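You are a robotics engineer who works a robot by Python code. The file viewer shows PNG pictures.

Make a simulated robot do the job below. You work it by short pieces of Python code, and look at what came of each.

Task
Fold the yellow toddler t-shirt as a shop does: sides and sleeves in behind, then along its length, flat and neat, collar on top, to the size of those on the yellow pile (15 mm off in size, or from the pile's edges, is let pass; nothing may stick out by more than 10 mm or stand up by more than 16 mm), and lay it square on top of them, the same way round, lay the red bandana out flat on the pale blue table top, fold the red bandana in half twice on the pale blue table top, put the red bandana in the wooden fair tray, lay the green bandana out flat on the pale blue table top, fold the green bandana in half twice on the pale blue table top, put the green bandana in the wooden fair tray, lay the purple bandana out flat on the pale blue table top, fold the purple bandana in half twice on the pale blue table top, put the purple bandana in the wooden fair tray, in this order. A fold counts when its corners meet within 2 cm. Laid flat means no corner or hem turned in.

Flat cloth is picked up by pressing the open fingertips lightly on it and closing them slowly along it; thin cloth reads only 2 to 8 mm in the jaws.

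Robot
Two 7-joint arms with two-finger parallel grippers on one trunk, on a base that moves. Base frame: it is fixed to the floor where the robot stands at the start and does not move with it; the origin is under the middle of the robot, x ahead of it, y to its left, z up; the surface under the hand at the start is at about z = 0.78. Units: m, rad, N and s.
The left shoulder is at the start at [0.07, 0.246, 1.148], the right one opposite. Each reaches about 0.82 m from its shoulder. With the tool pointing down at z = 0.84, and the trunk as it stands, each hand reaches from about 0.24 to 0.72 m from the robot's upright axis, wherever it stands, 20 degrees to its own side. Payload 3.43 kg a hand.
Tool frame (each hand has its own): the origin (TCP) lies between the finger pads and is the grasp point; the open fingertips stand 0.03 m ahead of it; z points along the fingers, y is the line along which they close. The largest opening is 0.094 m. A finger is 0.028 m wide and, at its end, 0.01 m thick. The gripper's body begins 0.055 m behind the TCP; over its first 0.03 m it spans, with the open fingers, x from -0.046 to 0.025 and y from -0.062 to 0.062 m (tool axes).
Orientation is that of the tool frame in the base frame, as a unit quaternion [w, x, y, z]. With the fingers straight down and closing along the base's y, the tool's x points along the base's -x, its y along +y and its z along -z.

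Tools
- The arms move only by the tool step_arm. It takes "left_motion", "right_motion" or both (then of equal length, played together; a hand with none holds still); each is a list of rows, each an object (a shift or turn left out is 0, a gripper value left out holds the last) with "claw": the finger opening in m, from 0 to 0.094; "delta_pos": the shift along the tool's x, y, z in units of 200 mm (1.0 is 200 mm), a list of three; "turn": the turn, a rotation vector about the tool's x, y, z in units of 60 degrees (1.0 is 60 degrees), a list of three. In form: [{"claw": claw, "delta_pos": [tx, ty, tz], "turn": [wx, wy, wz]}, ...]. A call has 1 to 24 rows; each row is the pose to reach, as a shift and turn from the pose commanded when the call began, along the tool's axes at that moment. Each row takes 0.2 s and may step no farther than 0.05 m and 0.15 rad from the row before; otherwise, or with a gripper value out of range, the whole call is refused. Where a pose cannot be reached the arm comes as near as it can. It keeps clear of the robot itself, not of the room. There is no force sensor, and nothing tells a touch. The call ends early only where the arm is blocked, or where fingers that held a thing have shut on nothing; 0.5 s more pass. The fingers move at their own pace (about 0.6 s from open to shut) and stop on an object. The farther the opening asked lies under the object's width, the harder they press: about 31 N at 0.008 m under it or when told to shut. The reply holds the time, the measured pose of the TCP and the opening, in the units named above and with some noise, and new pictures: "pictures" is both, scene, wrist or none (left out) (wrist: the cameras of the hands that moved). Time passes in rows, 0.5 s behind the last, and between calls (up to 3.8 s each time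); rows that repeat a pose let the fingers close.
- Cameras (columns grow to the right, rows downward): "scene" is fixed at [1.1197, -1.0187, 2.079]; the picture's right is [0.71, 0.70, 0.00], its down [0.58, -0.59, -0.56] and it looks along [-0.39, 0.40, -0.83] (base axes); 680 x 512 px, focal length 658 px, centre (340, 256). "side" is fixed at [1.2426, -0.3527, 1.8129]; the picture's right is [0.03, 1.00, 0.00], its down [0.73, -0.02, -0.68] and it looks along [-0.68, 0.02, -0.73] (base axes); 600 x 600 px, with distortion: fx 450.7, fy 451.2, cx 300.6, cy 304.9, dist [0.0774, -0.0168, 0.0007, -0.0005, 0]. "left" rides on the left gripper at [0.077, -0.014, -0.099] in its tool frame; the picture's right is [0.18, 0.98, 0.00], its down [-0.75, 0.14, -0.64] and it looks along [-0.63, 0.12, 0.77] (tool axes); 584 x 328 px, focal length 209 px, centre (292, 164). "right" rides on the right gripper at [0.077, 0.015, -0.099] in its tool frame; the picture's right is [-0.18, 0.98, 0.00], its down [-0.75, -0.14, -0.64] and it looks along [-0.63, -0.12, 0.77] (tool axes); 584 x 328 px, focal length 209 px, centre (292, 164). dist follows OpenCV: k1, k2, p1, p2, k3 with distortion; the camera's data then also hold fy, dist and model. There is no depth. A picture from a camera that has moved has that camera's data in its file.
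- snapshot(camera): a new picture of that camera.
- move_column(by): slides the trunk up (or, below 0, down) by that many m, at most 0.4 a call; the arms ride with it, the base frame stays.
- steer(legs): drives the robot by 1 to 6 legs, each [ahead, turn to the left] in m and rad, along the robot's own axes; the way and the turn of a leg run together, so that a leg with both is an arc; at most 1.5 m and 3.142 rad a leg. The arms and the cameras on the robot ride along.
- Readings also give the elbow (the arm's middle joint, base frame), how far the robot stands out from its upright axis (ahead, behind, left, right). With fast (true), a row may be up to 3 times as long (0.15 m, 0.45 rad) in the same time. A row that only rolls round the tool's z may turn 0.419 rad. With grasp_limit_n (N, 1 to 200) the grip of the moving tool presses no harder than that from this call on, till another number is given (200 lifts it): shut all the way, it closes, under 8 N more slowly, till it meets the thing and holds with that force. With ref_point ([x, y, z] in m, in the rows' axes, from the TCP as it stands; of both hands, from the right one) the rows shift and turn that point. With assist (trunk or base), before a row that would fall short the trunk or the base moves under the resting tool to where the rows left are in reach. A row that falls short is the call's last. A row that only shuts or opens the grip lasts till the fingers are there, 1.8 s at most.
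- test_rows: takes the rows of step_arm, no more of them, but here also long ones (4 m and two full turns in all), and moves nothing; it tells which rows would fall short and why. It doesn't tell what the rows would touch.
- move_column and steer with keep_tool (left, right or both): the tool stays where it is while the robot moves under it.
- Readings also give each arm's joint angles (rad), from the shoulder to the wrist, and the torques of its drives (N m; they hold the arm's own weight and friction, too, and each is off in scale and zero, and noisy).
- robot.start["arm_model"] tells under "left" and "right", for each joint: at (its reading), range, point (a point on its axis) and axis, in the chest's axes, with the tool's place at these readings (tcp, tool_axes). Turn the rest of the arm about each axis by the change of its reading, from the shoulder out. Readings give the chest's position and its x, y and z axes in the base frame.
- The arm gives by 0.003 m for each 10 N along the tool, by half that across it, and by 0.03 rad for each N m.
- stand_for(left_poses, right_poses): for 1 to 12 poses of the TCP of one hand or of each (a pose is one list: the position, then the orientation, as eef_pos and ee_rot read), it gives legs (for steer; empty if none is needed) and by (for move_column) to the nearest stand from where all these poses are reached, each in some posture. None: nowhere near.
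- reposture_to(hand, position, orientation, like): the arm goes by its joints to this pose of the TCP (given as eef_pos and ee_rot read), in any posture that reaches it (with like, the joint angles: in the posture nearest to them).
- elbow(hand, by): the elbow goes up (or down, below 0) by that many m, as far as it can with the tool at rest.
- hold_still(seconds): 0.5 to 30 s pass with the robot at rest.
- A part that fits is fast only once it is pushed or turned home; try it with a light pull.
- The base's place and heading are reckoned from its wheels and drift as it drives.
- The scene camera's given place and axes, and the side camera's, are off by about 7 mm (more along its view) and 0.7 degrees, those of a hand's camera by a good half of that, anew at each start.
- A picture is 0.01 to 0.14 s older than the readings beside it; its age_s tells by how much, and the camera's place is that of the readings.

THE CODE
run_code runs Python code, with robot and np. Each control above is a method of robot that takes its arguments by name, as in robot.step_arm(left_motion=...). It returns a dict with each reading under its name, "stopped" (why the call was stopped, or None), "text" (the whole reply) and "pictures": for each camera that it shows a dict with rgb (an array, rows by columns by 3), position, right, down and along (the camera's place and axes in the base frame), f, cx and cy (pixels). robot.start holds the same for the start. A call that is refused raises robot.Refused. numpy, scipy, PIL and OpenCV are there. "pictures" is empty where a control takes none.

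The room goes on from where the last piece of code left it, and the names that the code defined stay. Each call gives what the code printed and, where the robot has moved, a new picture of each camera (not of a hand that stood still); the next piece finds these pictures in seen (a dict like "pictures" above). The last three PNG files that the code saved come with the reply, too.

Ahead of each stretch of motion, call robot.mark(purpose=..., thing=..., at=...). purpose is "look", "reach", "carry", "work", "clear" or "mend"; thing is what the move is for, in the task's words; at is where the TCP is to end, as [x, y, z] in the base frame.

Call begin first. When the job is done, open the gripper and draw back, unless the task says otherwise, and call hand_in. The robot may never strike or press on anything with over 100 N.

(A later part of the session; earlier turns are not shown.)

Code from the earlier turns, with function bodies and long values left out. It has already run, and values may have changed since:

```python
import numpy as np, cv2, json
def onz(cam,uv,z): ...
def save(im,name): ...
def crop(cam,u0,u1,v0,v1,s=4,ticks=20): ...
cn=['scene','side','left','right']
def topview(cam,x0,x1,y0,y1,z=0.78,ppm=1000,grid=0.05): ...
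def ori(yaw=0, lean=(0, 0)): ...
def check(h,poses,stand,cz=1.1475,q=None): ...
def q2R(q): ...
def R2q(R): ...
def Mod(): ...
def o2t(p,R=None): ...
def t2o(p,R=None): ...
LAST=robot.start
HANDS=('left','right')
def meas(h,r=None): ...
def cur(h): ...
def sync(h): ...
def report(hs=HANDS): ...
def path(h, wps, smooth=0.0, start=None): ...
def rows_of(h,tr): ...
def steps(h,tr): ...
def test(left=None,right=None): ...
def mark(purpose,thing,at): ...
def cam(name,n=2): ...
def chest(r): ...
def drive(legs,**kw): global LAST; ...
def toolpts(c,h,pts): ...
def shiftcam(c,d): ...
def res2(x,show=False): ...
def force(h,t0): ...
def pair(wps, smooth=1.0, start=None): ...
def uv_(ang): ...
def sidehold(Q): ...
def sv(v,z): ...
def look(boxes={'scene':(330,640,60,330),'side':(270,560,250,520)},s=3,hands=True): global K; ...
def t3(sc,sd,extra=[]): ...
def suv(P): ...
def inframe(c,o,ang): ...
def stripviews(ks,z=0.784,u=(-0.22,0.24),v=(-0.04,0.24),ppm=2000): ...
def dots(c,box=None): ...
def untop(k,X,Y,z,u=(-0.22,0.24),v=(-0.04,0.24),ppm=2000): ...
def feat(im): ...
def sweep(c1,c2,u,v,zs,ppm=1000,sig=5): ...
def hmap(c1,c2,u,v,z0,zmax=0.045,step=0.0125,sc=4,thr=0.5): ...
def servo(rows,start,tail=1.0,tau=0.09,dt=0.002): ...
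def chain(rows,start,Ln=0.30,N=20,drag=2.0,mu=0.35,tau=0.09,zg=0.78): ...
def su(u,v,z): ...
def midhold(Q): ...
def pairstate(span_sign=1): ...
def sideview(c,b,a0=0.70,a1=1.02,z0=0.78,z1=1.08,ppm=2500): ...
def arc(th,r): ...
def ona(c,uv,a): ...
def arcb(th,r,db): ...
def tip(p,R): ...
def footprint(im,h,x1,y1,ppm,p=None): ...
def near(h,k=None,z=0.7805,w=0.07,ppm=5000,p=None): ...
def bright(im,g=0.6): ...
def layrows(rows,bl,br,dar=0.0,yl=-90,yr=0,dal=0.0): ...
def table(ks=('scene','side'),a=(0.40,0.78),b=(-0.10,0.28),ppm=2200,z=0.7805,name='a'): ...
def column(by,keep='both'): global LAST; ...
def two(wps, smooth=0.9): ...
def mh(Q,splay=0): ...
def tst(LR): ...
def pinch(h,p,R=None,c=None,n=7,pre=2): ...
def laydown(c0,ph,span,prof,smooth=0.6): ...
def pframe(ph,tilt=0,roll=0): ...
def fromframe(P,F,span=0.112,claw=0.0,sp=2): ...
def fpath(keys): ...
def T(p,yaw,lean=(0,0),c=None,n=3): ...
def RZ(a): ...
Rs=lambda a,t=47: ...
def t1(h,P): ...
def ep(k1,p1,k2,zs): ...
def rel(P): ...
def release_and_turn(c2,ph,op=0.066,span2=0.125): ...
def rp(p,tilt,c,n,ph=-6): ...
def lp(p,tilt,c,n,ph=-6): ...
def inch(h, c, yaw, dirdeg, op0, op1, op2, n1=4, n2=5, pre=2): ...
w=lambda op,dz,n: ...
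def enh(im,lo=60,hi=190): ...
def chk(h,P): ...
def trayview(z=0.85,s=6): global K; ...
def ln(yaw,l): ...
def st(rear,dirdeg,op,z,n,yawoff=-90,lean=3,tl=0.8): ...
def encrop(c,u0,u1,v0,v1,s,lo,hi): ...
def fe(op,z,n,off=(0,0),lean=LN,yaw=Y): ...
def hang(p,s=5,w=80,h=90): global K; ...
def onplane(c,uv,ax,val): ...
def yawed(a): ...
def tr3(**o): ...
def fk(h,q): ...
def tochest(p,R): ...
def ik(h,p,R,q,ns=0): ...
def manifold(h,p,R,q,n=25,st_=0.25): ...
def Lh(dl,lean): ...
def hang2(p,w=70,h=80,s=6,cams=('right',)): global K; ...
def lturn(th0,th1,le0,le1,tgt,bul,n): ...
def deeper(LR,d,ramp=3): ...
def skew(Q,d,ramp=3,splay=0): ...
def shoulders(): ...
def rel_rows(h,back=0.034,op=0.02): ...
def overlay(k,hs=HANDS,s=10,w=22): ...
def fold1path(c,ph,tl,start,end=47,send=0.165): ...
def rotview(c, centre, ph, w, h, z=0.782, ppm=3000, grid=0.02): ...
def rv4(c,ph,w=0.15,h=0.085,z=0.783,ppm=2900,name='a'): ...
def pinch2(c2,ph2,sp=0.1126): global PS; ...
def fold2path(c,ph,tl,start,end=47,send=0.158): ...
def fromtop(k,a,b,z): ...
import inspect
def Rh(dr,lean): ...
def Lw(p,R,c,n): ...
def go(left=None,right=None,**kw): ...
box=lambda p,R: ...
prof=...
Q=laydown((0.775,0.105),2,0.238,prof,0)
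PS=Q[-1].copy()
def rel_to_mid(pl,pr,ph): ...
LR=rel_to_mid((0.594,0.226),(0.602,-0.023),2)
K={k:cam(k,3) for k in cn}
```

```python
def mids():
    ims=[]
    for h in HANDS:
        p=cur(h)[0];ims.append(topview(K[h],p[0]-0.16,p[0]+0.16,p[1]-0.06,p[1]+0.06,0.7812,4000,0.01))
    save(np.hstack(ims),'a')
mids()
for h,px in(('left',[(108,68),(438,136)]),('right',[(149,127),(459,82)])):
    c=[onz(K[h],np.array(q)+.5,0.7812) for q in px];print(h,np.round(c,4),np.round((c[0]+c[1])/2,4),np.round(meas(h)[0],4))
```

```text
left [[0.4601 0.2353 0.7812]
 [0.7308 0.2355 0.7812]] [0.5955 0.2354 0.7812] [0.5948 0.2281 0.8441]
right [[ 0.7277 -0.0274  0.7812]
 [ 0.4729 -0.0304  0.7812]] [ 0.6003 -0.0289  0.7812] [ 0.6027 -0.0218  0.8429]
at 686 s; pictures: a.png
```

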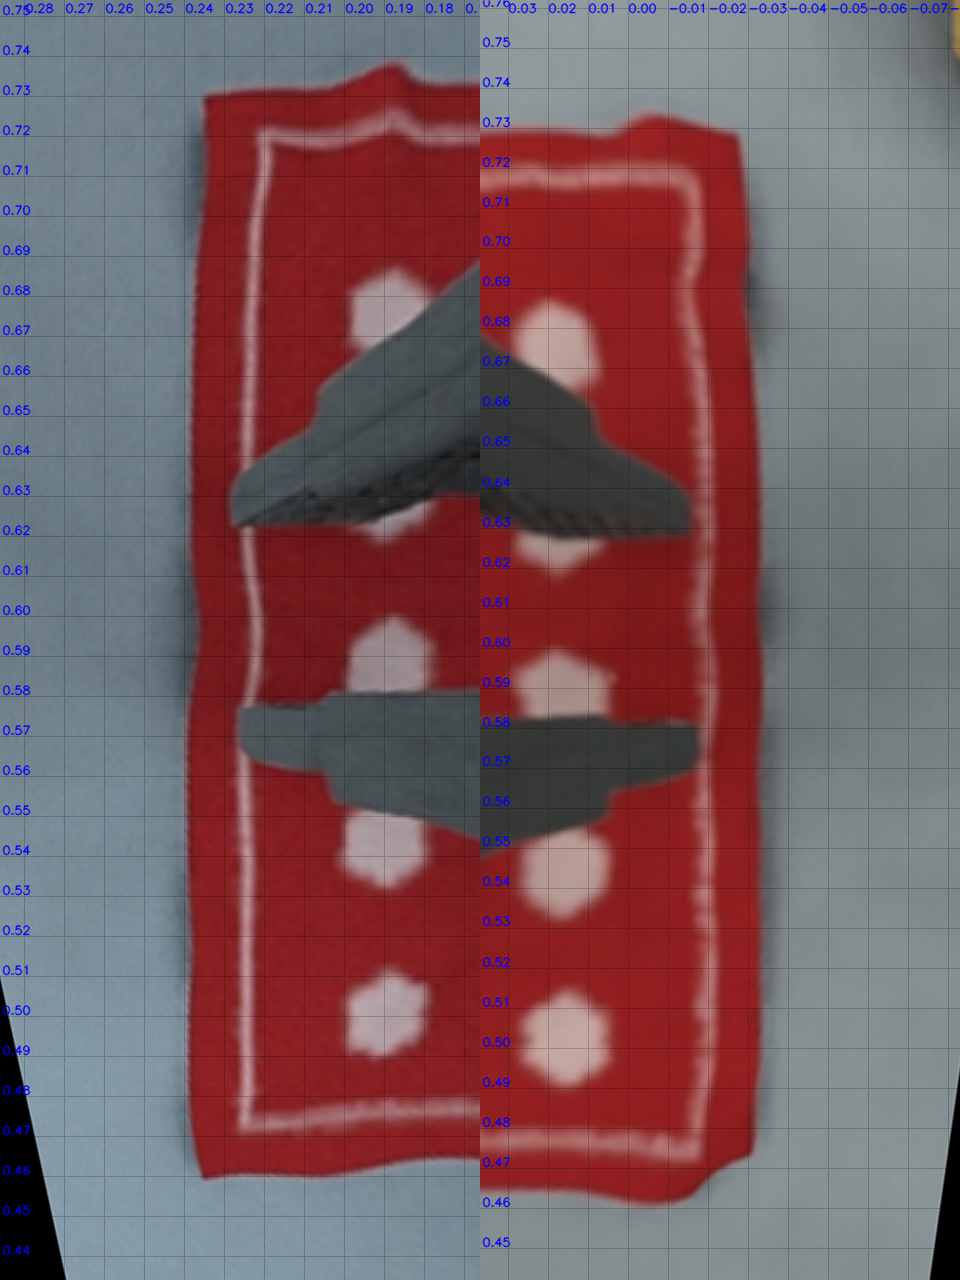

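```python
def pinch1(pl,pr,z=0.7774,op=0.036):
    global PS
    pl=np.array(pl);pr=np.array(pr);d=pl-pr;ph=np.degrees(np.arctan2(d[1],d[0]))-90;c=(pl+pr)/2;sp=np.linalg.norm(d)
    Q=pair([((*c,0.79),ph,sp,0,op,2),((*c,z),ph,sp,0,op,2),((*c,z),ph,sp,0,op,1),((*c,z),ph,sp,0,0.0,7)],0,start=[*c,0.815,ph,sp,0,op])
    go(*mh(Q));PS=Q[-1].copy()
mark('work','red bandana',(0.5995,-0.0235,0.8074))
pinch1((0.594,0.2235),(0.5995,-0.0235));print(PS)
assert 0.0015<LAST['left_grip_width']<0.005 and 0.0015<LAST['right_grip_width']<0.005
Qa,Qb=fold1path((0.76,0.19),18,52,PS)
LR=mh(Qa);mark('work','red bandana',LR[1][-1][0]);go(*LR);PS=Qa[-1].copy()
hang2([0.76,0.19,0.87],w=85,h=70,s=5,cams=('right','left'))
```

```text
left at [0.5942 0.2253 0.8111] off mm [0.2 1.8 3.7] rot [ 0.004 -0.    -0.009] grip 0.0049 q [ 1.44  0.48  0.96  1.66 -1.5  -1.08 -0.04]
right at [ 0.5992 -0.0222  0.8097] off mm [-0.3  1.3  2.3] rot [-0.004  0.     0.005] grip 0.002 q [ 1.83  0.05  0.36  1.74 -1.17 -0.44 -0.1 ]
[0.59675    0.1        0.7774     1.27560615 0.24706123 0.
 0.        ]
left at [0.7008 0.3014 0.9329] off mm [ 1.4  1.2 -0.6] rot [ 0.004 -0.    -0.005] grip 0.002 q [ 1.6   0.66  0.9   1.95 -2.4  -1.46  0.93]
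right at [0.7762 0.0674 0.9326] off mm [ 0.5  2.2 -0.9] rot [-0.002 -0.003  0.004] grip 0.002 q [ 1.87  0.09  0.52  1.67 -2.62 -0.8   1.02]
at 699 s; pictures: scene, right, left, side, a.png, b.png
```

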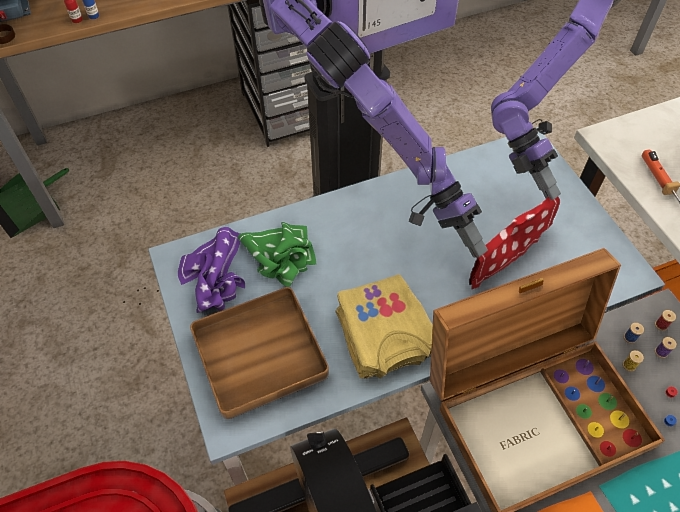

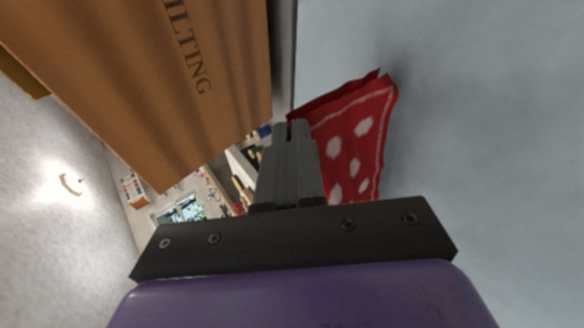

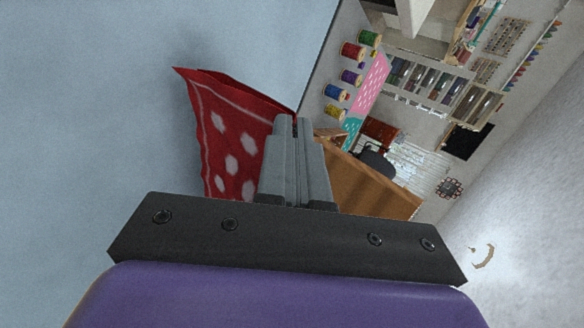

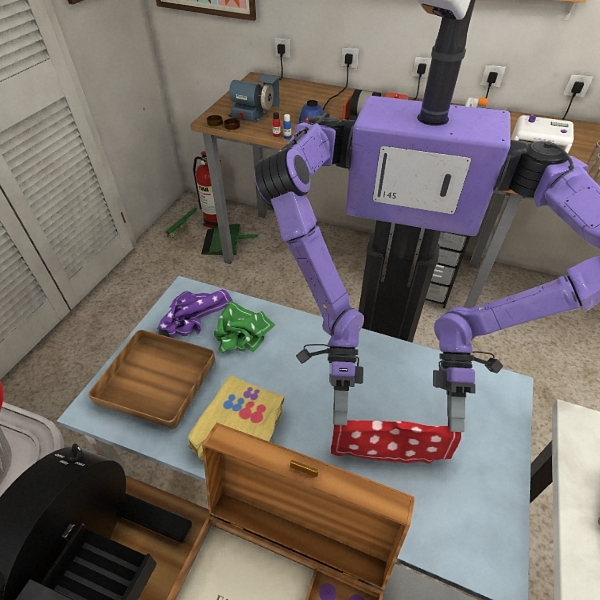

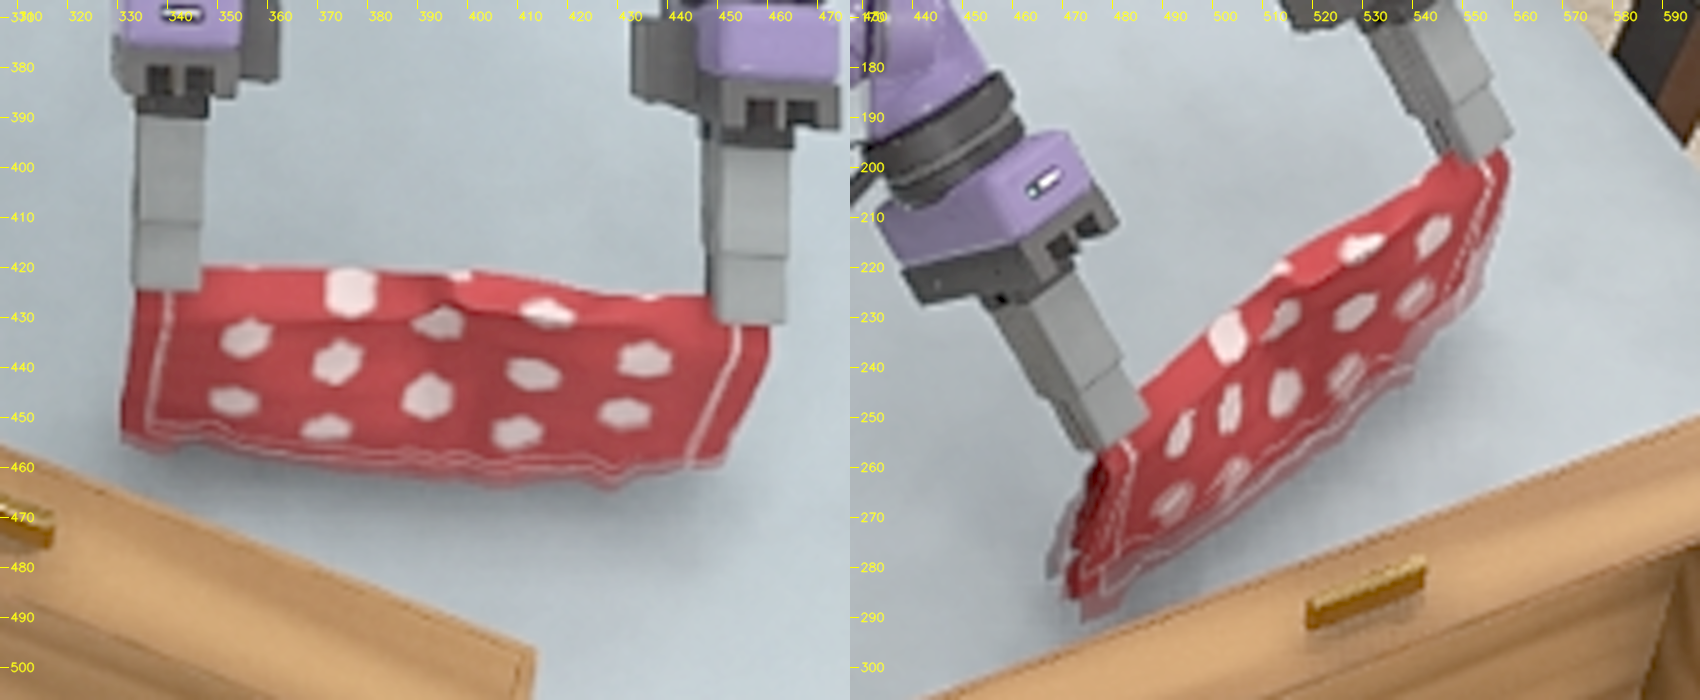

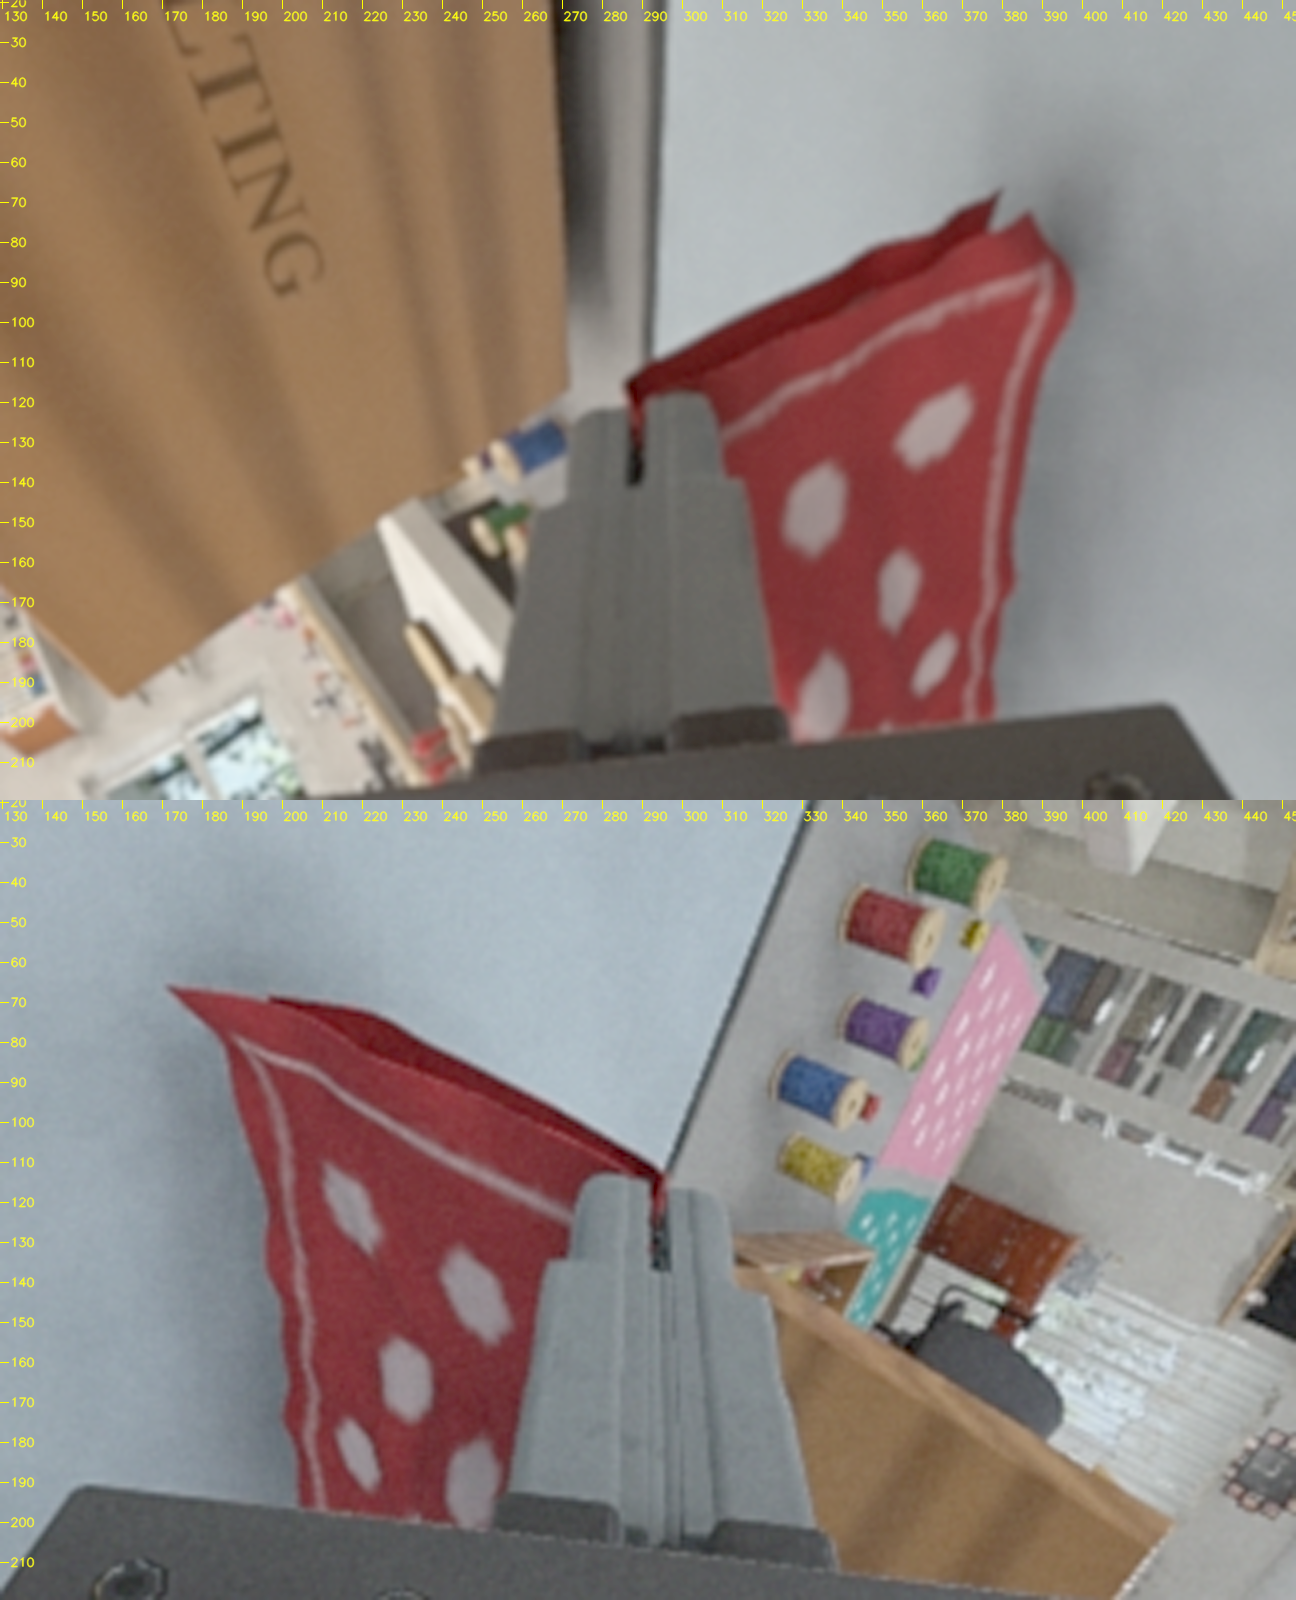

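```python
def sweep(prof,splay=0):
    global PS
    u,v=uv_(PS[3]);c0=np.array([PS[0],PS[1],0.0])
    Q=pair([(c0-u*s+[0,0,z],PS[3],PS[4],t,0,n) for s,z,t,n in prof],0);return Q
SW1=[(0.02,0.907,52,1),(0.045,0.898,52,1),(0.075,0.883,51.5,1),(0.108,0.859,50.5,1),(0.136,0.832,49,1),(0.158,0.809,47.5,1),(0.172,0.795,47,2)]
Qb=sweep(SW1);LR=mh(Qb);mark('work','red bandana',LR[1][-1][0]);go(*LR);PS=Qb[-1].copy()
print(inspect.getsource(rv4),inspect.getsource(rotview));print(PS)
K={k:cam(k,3) for k in cn}
u,v=uv_(18);c2=PS[:2]+0.053*u[:2];print(c2)
rv4(c2,18)
```

```text
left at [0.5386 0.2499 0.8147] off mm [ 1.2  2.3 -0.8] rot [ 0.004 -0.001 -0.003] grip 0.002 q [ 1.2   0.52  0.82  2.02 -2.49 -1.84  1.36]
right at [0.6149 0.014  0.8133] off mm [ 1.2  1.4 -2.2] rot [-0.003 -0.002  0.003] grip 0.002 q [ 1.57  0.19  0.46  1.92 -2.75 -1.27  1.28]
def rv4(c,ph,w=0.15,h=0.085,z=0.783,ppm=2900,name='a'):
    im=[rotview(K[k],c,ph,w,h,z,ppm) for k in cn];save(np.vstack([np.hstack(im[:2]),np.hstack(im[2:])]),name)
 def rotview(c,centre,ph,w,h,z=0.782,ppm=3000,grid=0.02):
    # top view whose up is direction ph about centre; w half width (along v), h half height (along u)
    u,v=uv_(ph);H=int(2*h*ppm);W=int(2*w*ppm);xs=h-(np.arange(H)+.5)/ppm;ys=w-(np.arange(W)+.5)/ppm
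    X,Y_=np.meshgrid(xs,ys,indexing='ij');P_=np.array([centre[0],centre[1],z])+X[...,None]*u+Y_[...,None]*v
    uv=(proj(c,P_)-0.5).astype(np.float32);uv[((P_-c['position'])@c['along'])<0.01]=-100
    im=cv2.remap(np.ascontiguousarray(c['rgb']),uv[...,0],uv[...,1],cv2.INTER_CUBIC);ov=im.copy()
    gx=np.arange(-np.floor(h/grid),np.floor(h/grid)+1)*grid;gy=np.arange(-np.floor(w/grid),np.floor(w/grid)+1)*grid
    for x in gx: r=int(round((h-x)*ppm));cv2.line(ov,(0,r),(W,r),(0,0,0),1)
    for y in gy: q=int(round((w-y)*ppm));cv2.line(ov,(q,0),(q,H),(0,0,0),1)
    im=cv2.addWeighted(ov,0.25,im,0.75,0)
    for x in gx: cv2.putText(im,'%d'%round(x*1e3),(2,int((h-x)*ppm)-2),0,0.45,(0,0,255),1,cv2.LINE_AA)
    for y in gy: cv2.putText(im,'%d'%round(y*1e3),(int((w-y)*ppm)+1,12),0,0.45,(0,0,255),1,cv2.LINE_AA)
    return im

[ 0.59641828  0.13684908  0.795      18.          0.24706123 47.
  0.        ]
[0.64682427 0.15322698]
at 701 s; pictures: scene, right, left, side, a.png
```

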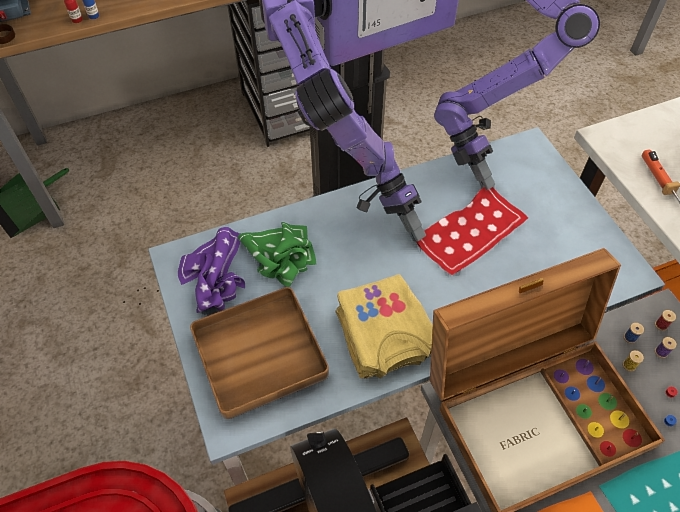

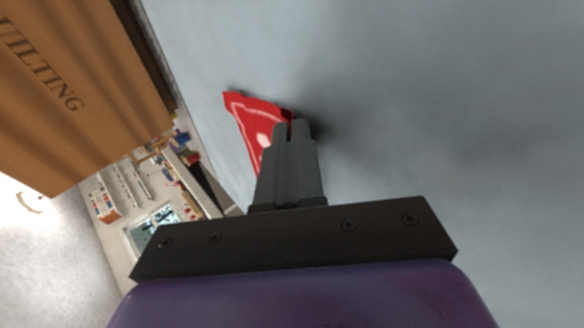

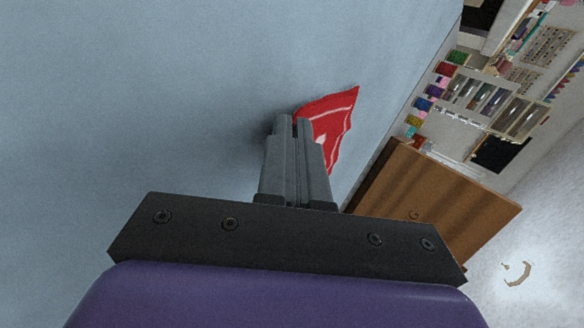

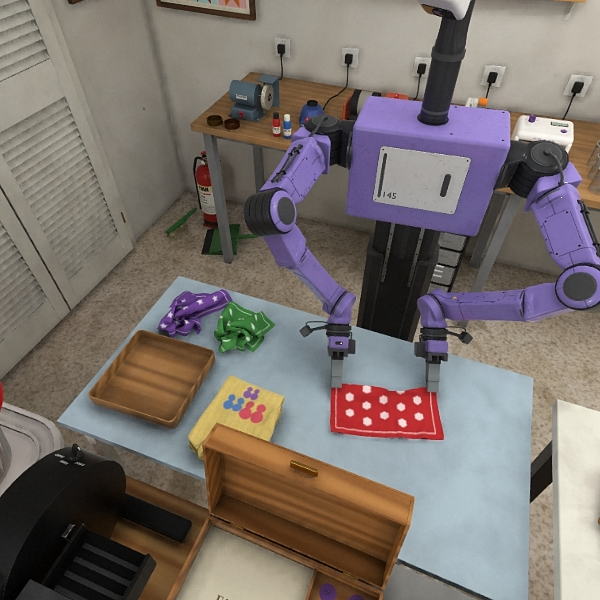

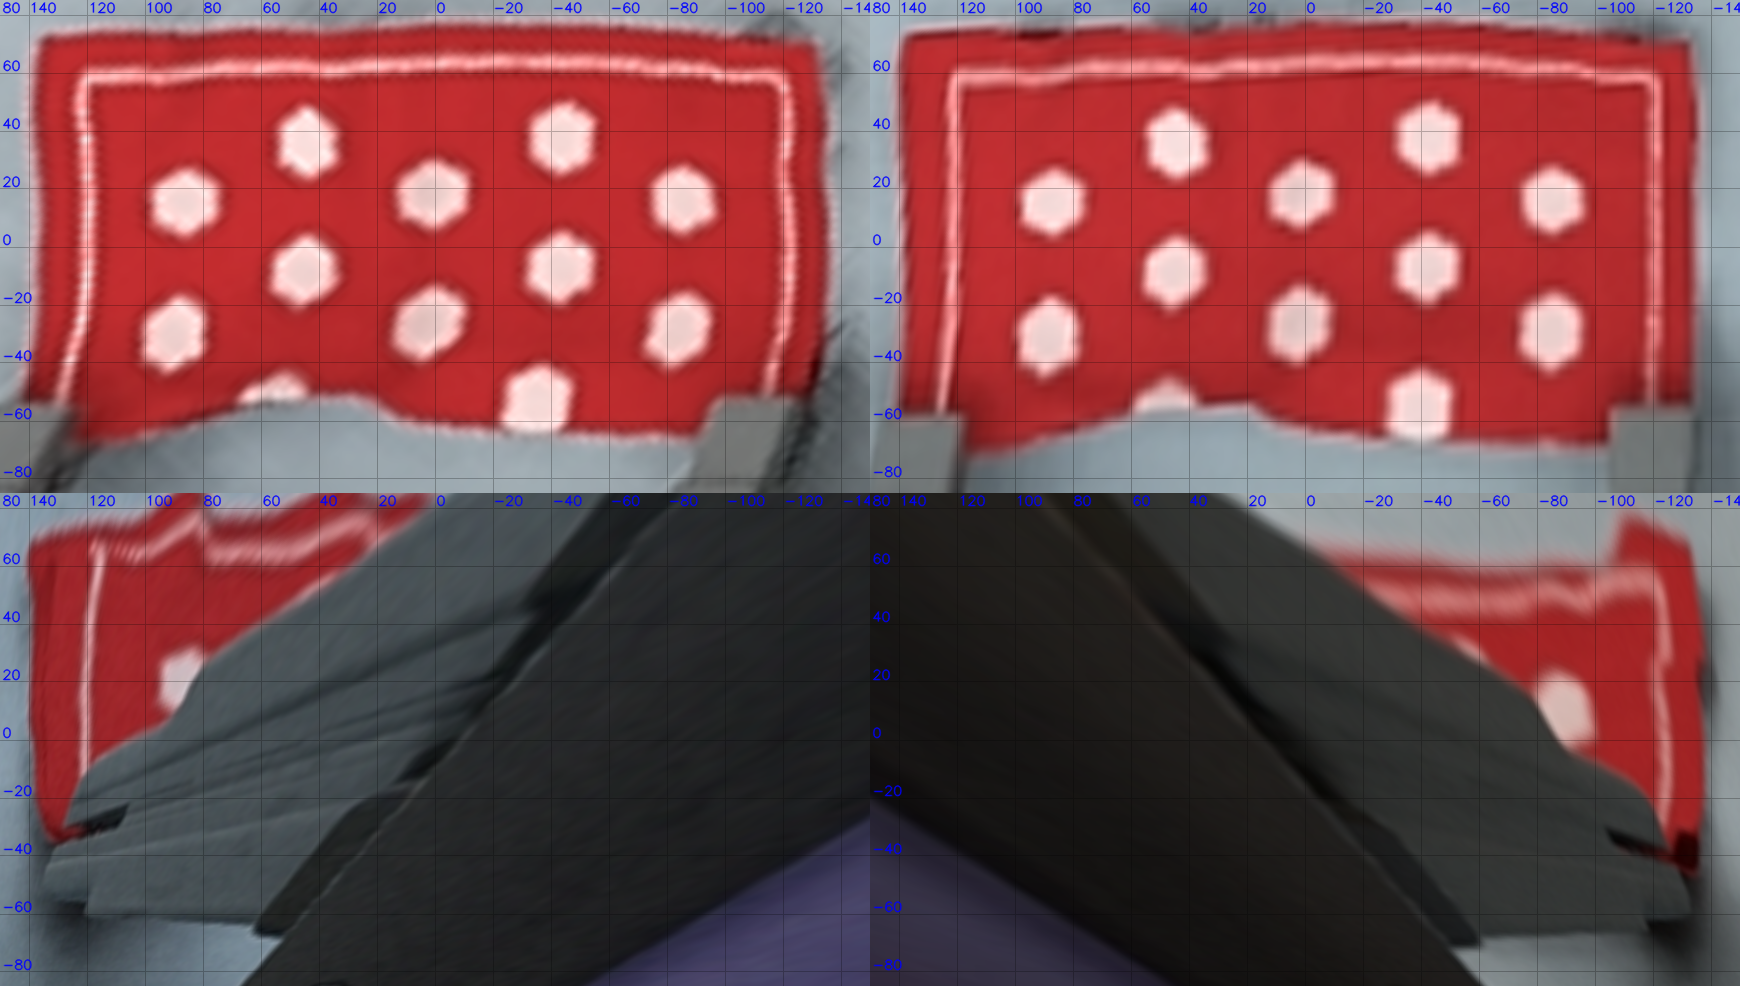

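```python
u,v=uv_(18);c2b=c2+0.008*u[:2]+0.002*v[:2]
Q=release_and_turn(c2b,18,span2=0.118)
LR=mh(Q);mark('reach','red bandana',LR[1][-1][0]);go(*LR);PS=Q[-1][:7].copy()
K={k:cam(k,3) for k in cn}
rv4(c2b,18)
```

```text
left at [0.7115 0.1779 0.8664] off mm [ 1.1  1.9 -1.6] rot [ 0.007  0.003 -0.004] grip 0.0658 q [ 1.38  0.25  1.23  1.18 -1.19 -1.36 -1.56]
right at [0.5981 0.1407 0.8652] off mm [ 0.8  1.5 -2.8] rot [-0.007 -0.001 -0.002] grip 0.067 q [ 1.8  -0.15  0.68  1.52 -0.96 -0.81  1.36]
at 707 s; pictures: scene, right, left, side, a.png
```

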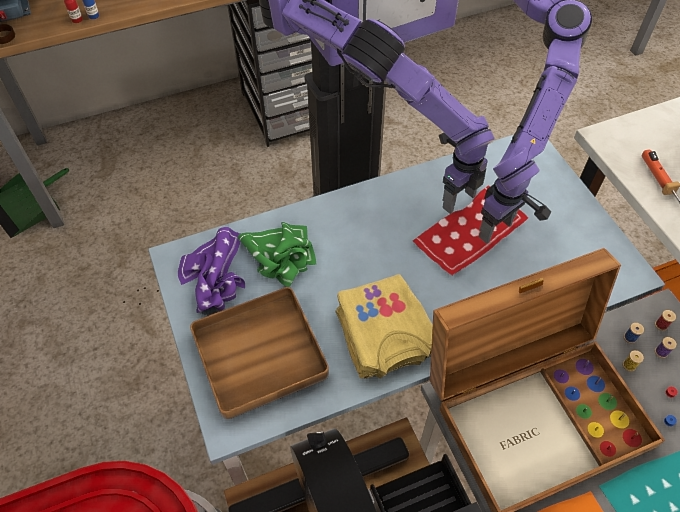

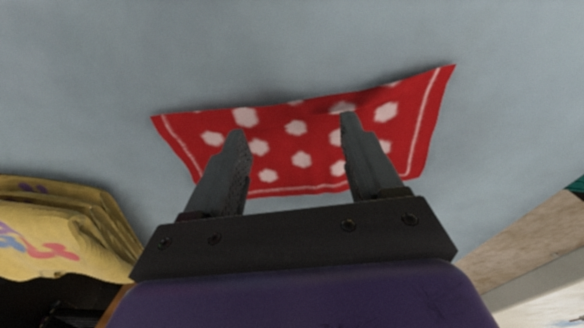

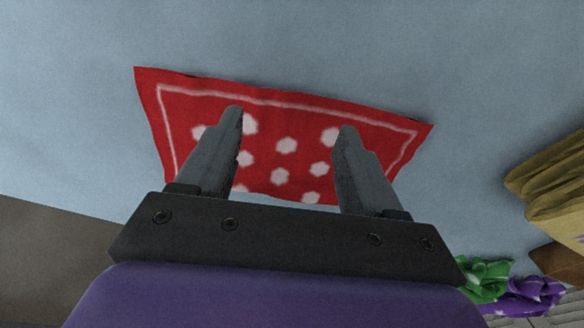

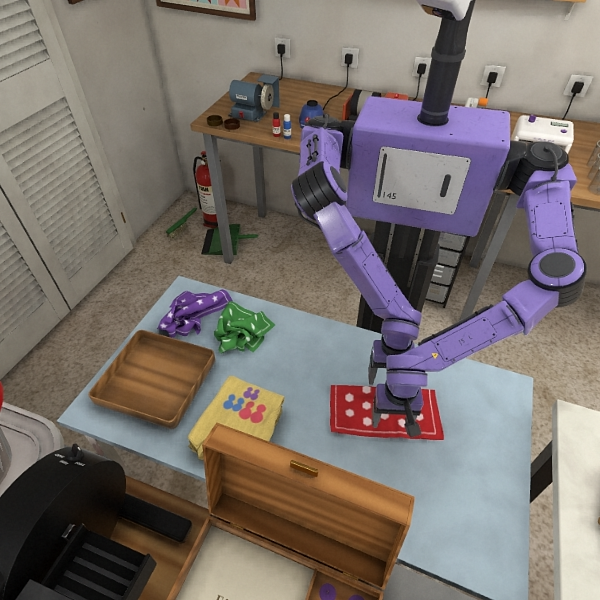

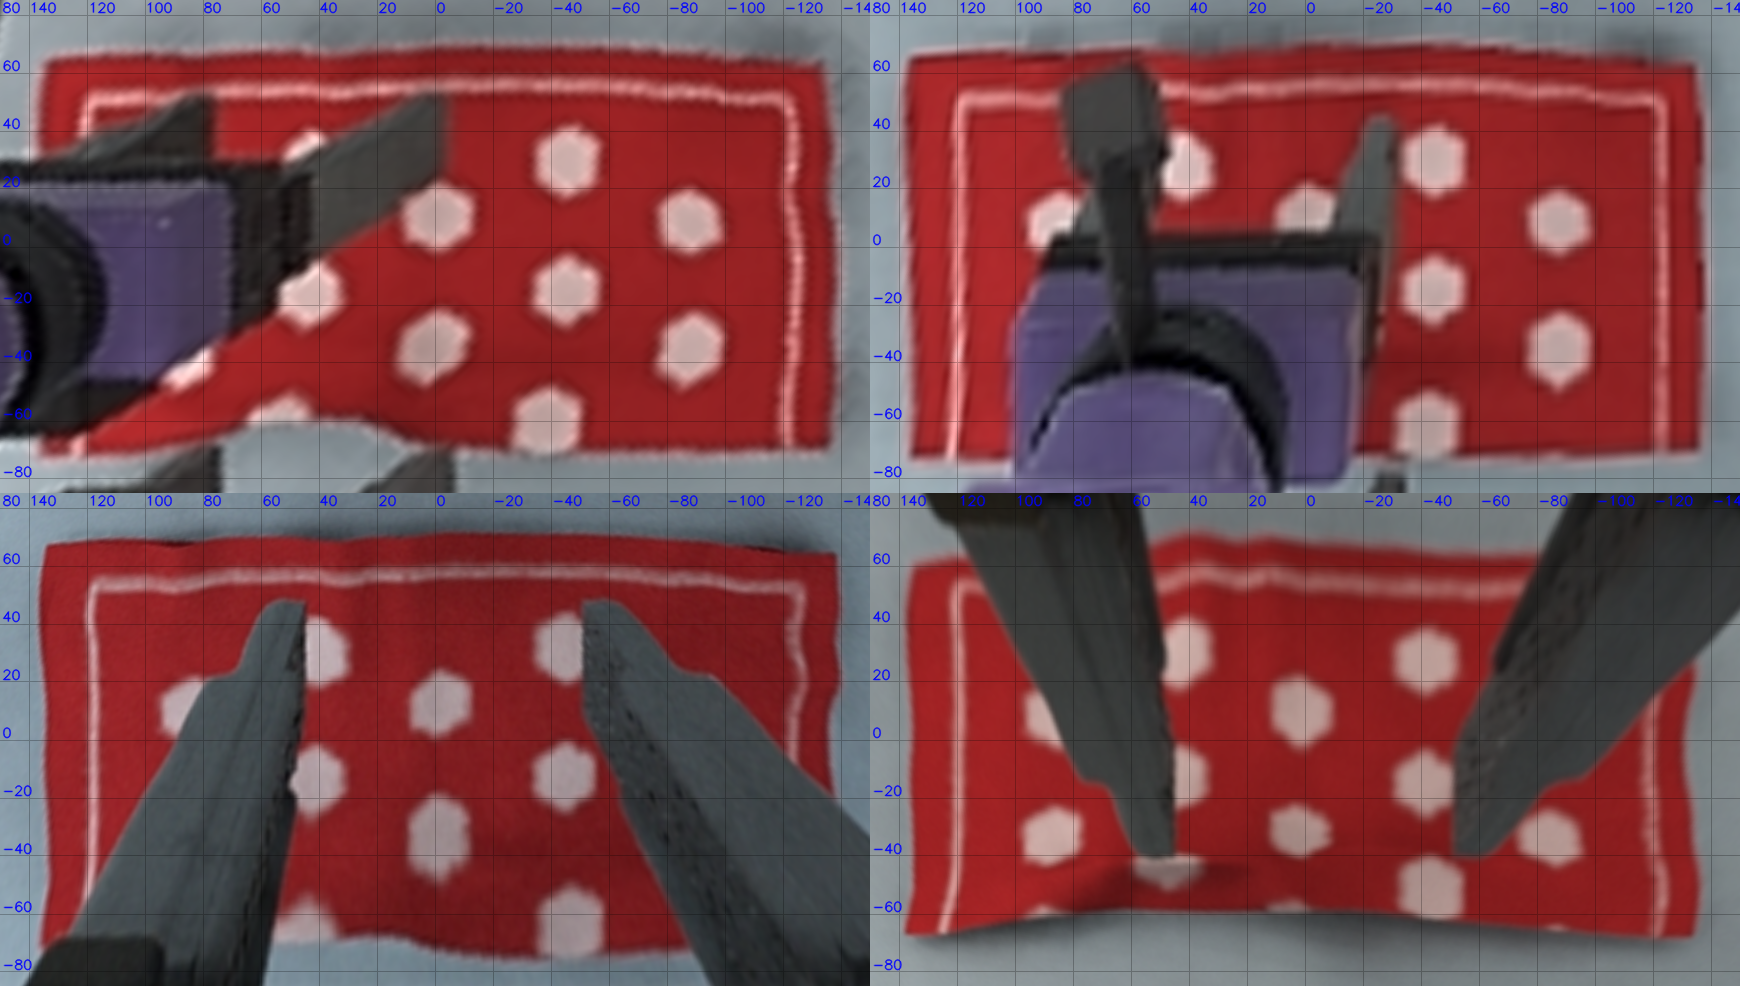

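```python
c2c=c2b+0.0015*u[:2]-0.001*v[:2]
mark('work','red bandana',(*c2c,0.808))
pinch2(c2c,18-90)
K={k:cam(k,3) for k in cn}
save(np.vstack([bright(crop(K[h],170,420,50,190,6,10)) for h in HANDS]),'a')
```

```text
left at [0.71   0.1753 0.8116] off mm [0.7 0.7 3.4] rot [ 0.004 -0.001 -0.008] grip 0.0087 q [ 1.27  0.18  1.2   1.02 -1.26 -1.26 -1.65]
right at [0.6025 0.1417 0.8103] off mm [0.8 2.  2.1] rot [ 0.001 -0.012  0.   ] grip 0.0058 q [ 1.64 -0.2   0.62  1.36 -1.   -0.77  1.32]
at 716 s; pictures: scene, right, left, side, a.png
```

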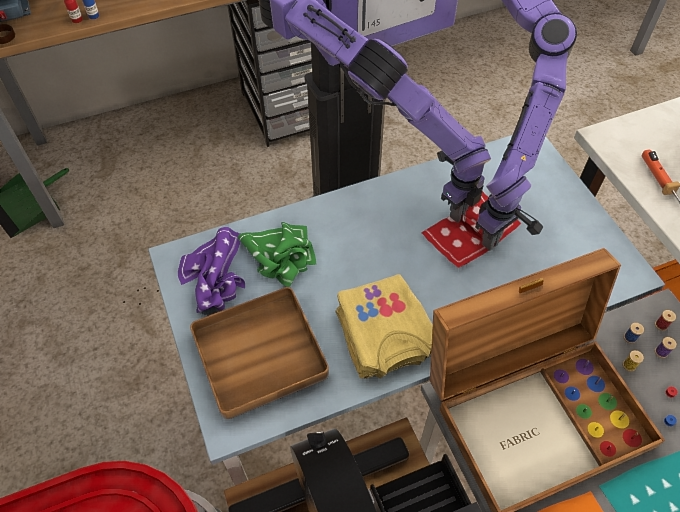

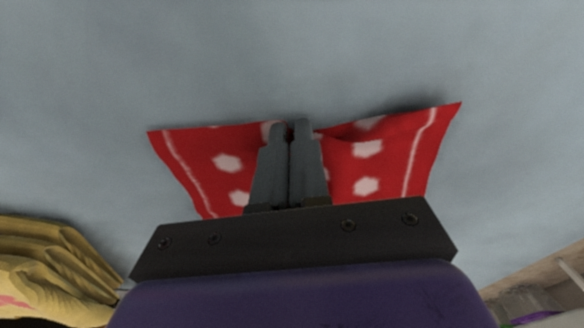

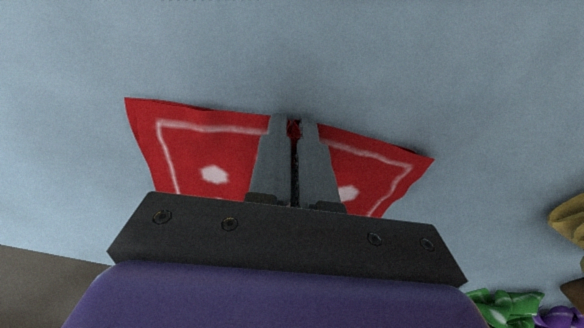

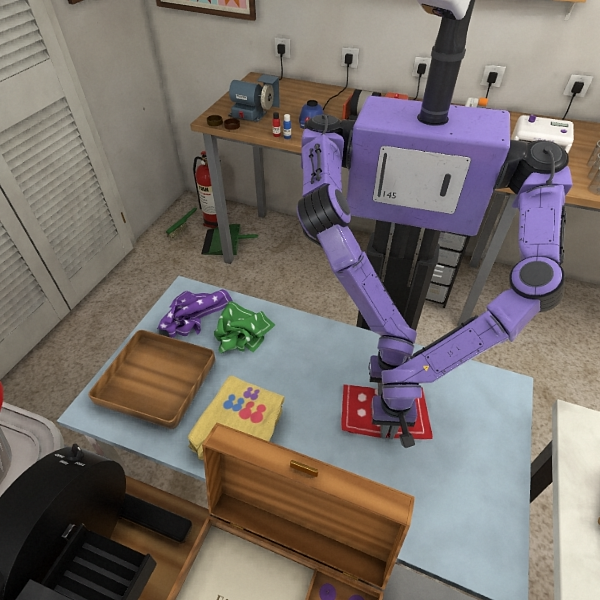

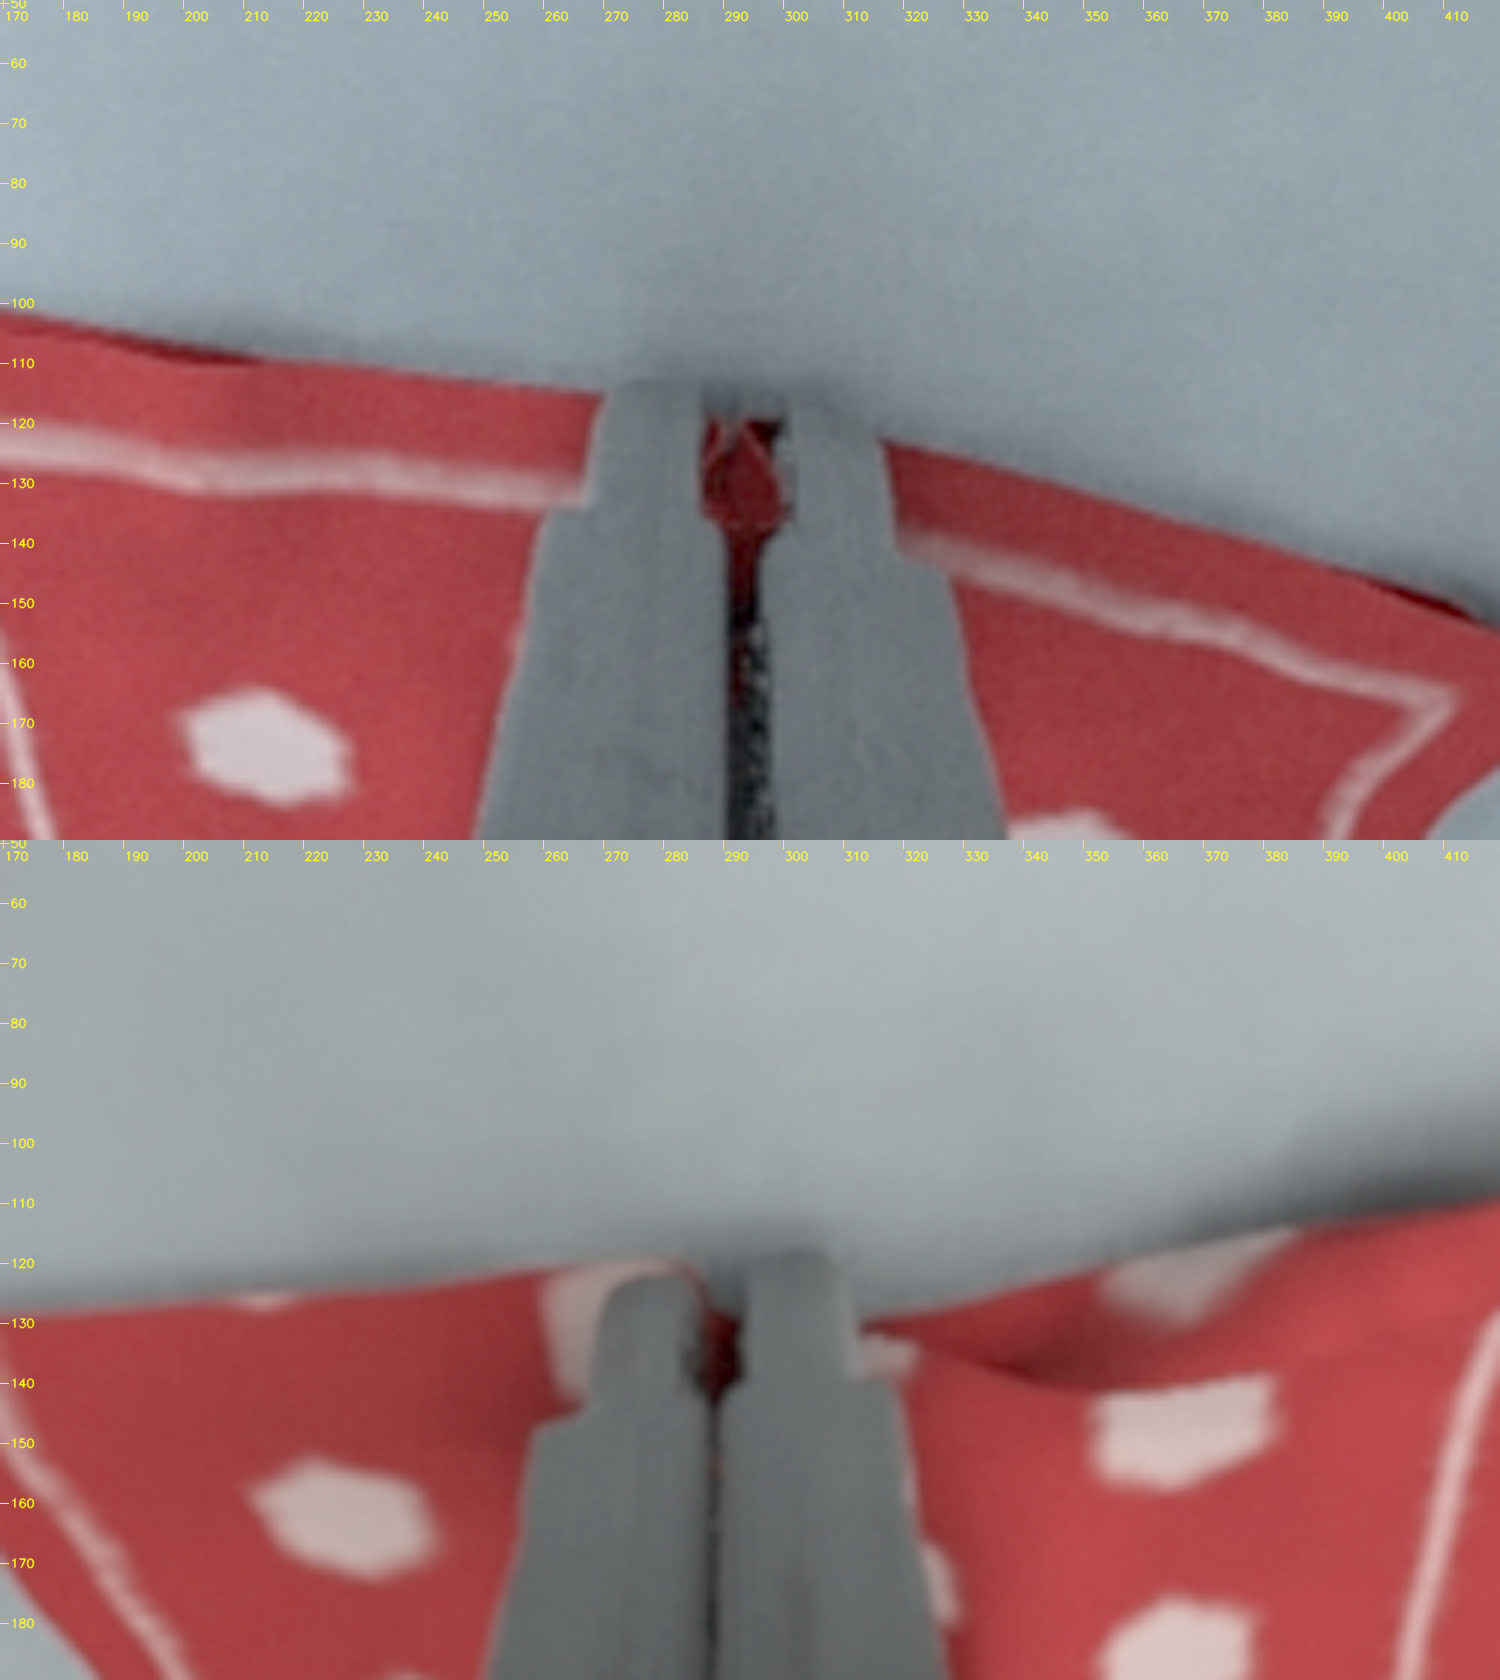

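```python
Q=pair([((PS[0],PS[1],0.7822),PS[3],PS[4],0,0.0,2),((PS[0],PS[1],0.7822),PS[3],PS[4],0,0.0,2)],0)
go(*mh(Q,0.5));PS=Q[-1].copy()
K={k:cam(k,3) for k in cn}
save(np.hstack([cv2.convertScaleAbs(crop(K[h],260,325,100,170,12,10),alpha=1.8) for h in HANDS]),'a')
```

```text
left at [0.7104 0.1753 0.8119] off mm [ 1.   0.7 -0.3] rot [ 0.004  0.005 -0.008] grip 0.0084 q [ 1.27  0.18  1.2   1.03 -1.26 -1.27 -1.65]
right at [0.6027 0.1413 0.8106] off mm [ 0.9  1.7 -1.6] rot [-0.009 -0.009  0.   ] grip 0.0029 q [ 1.64 -0.2   0.62  1.36 -1.   -0.78  1.32]
at 717 s; pictures: scene, right, side, a.png
```

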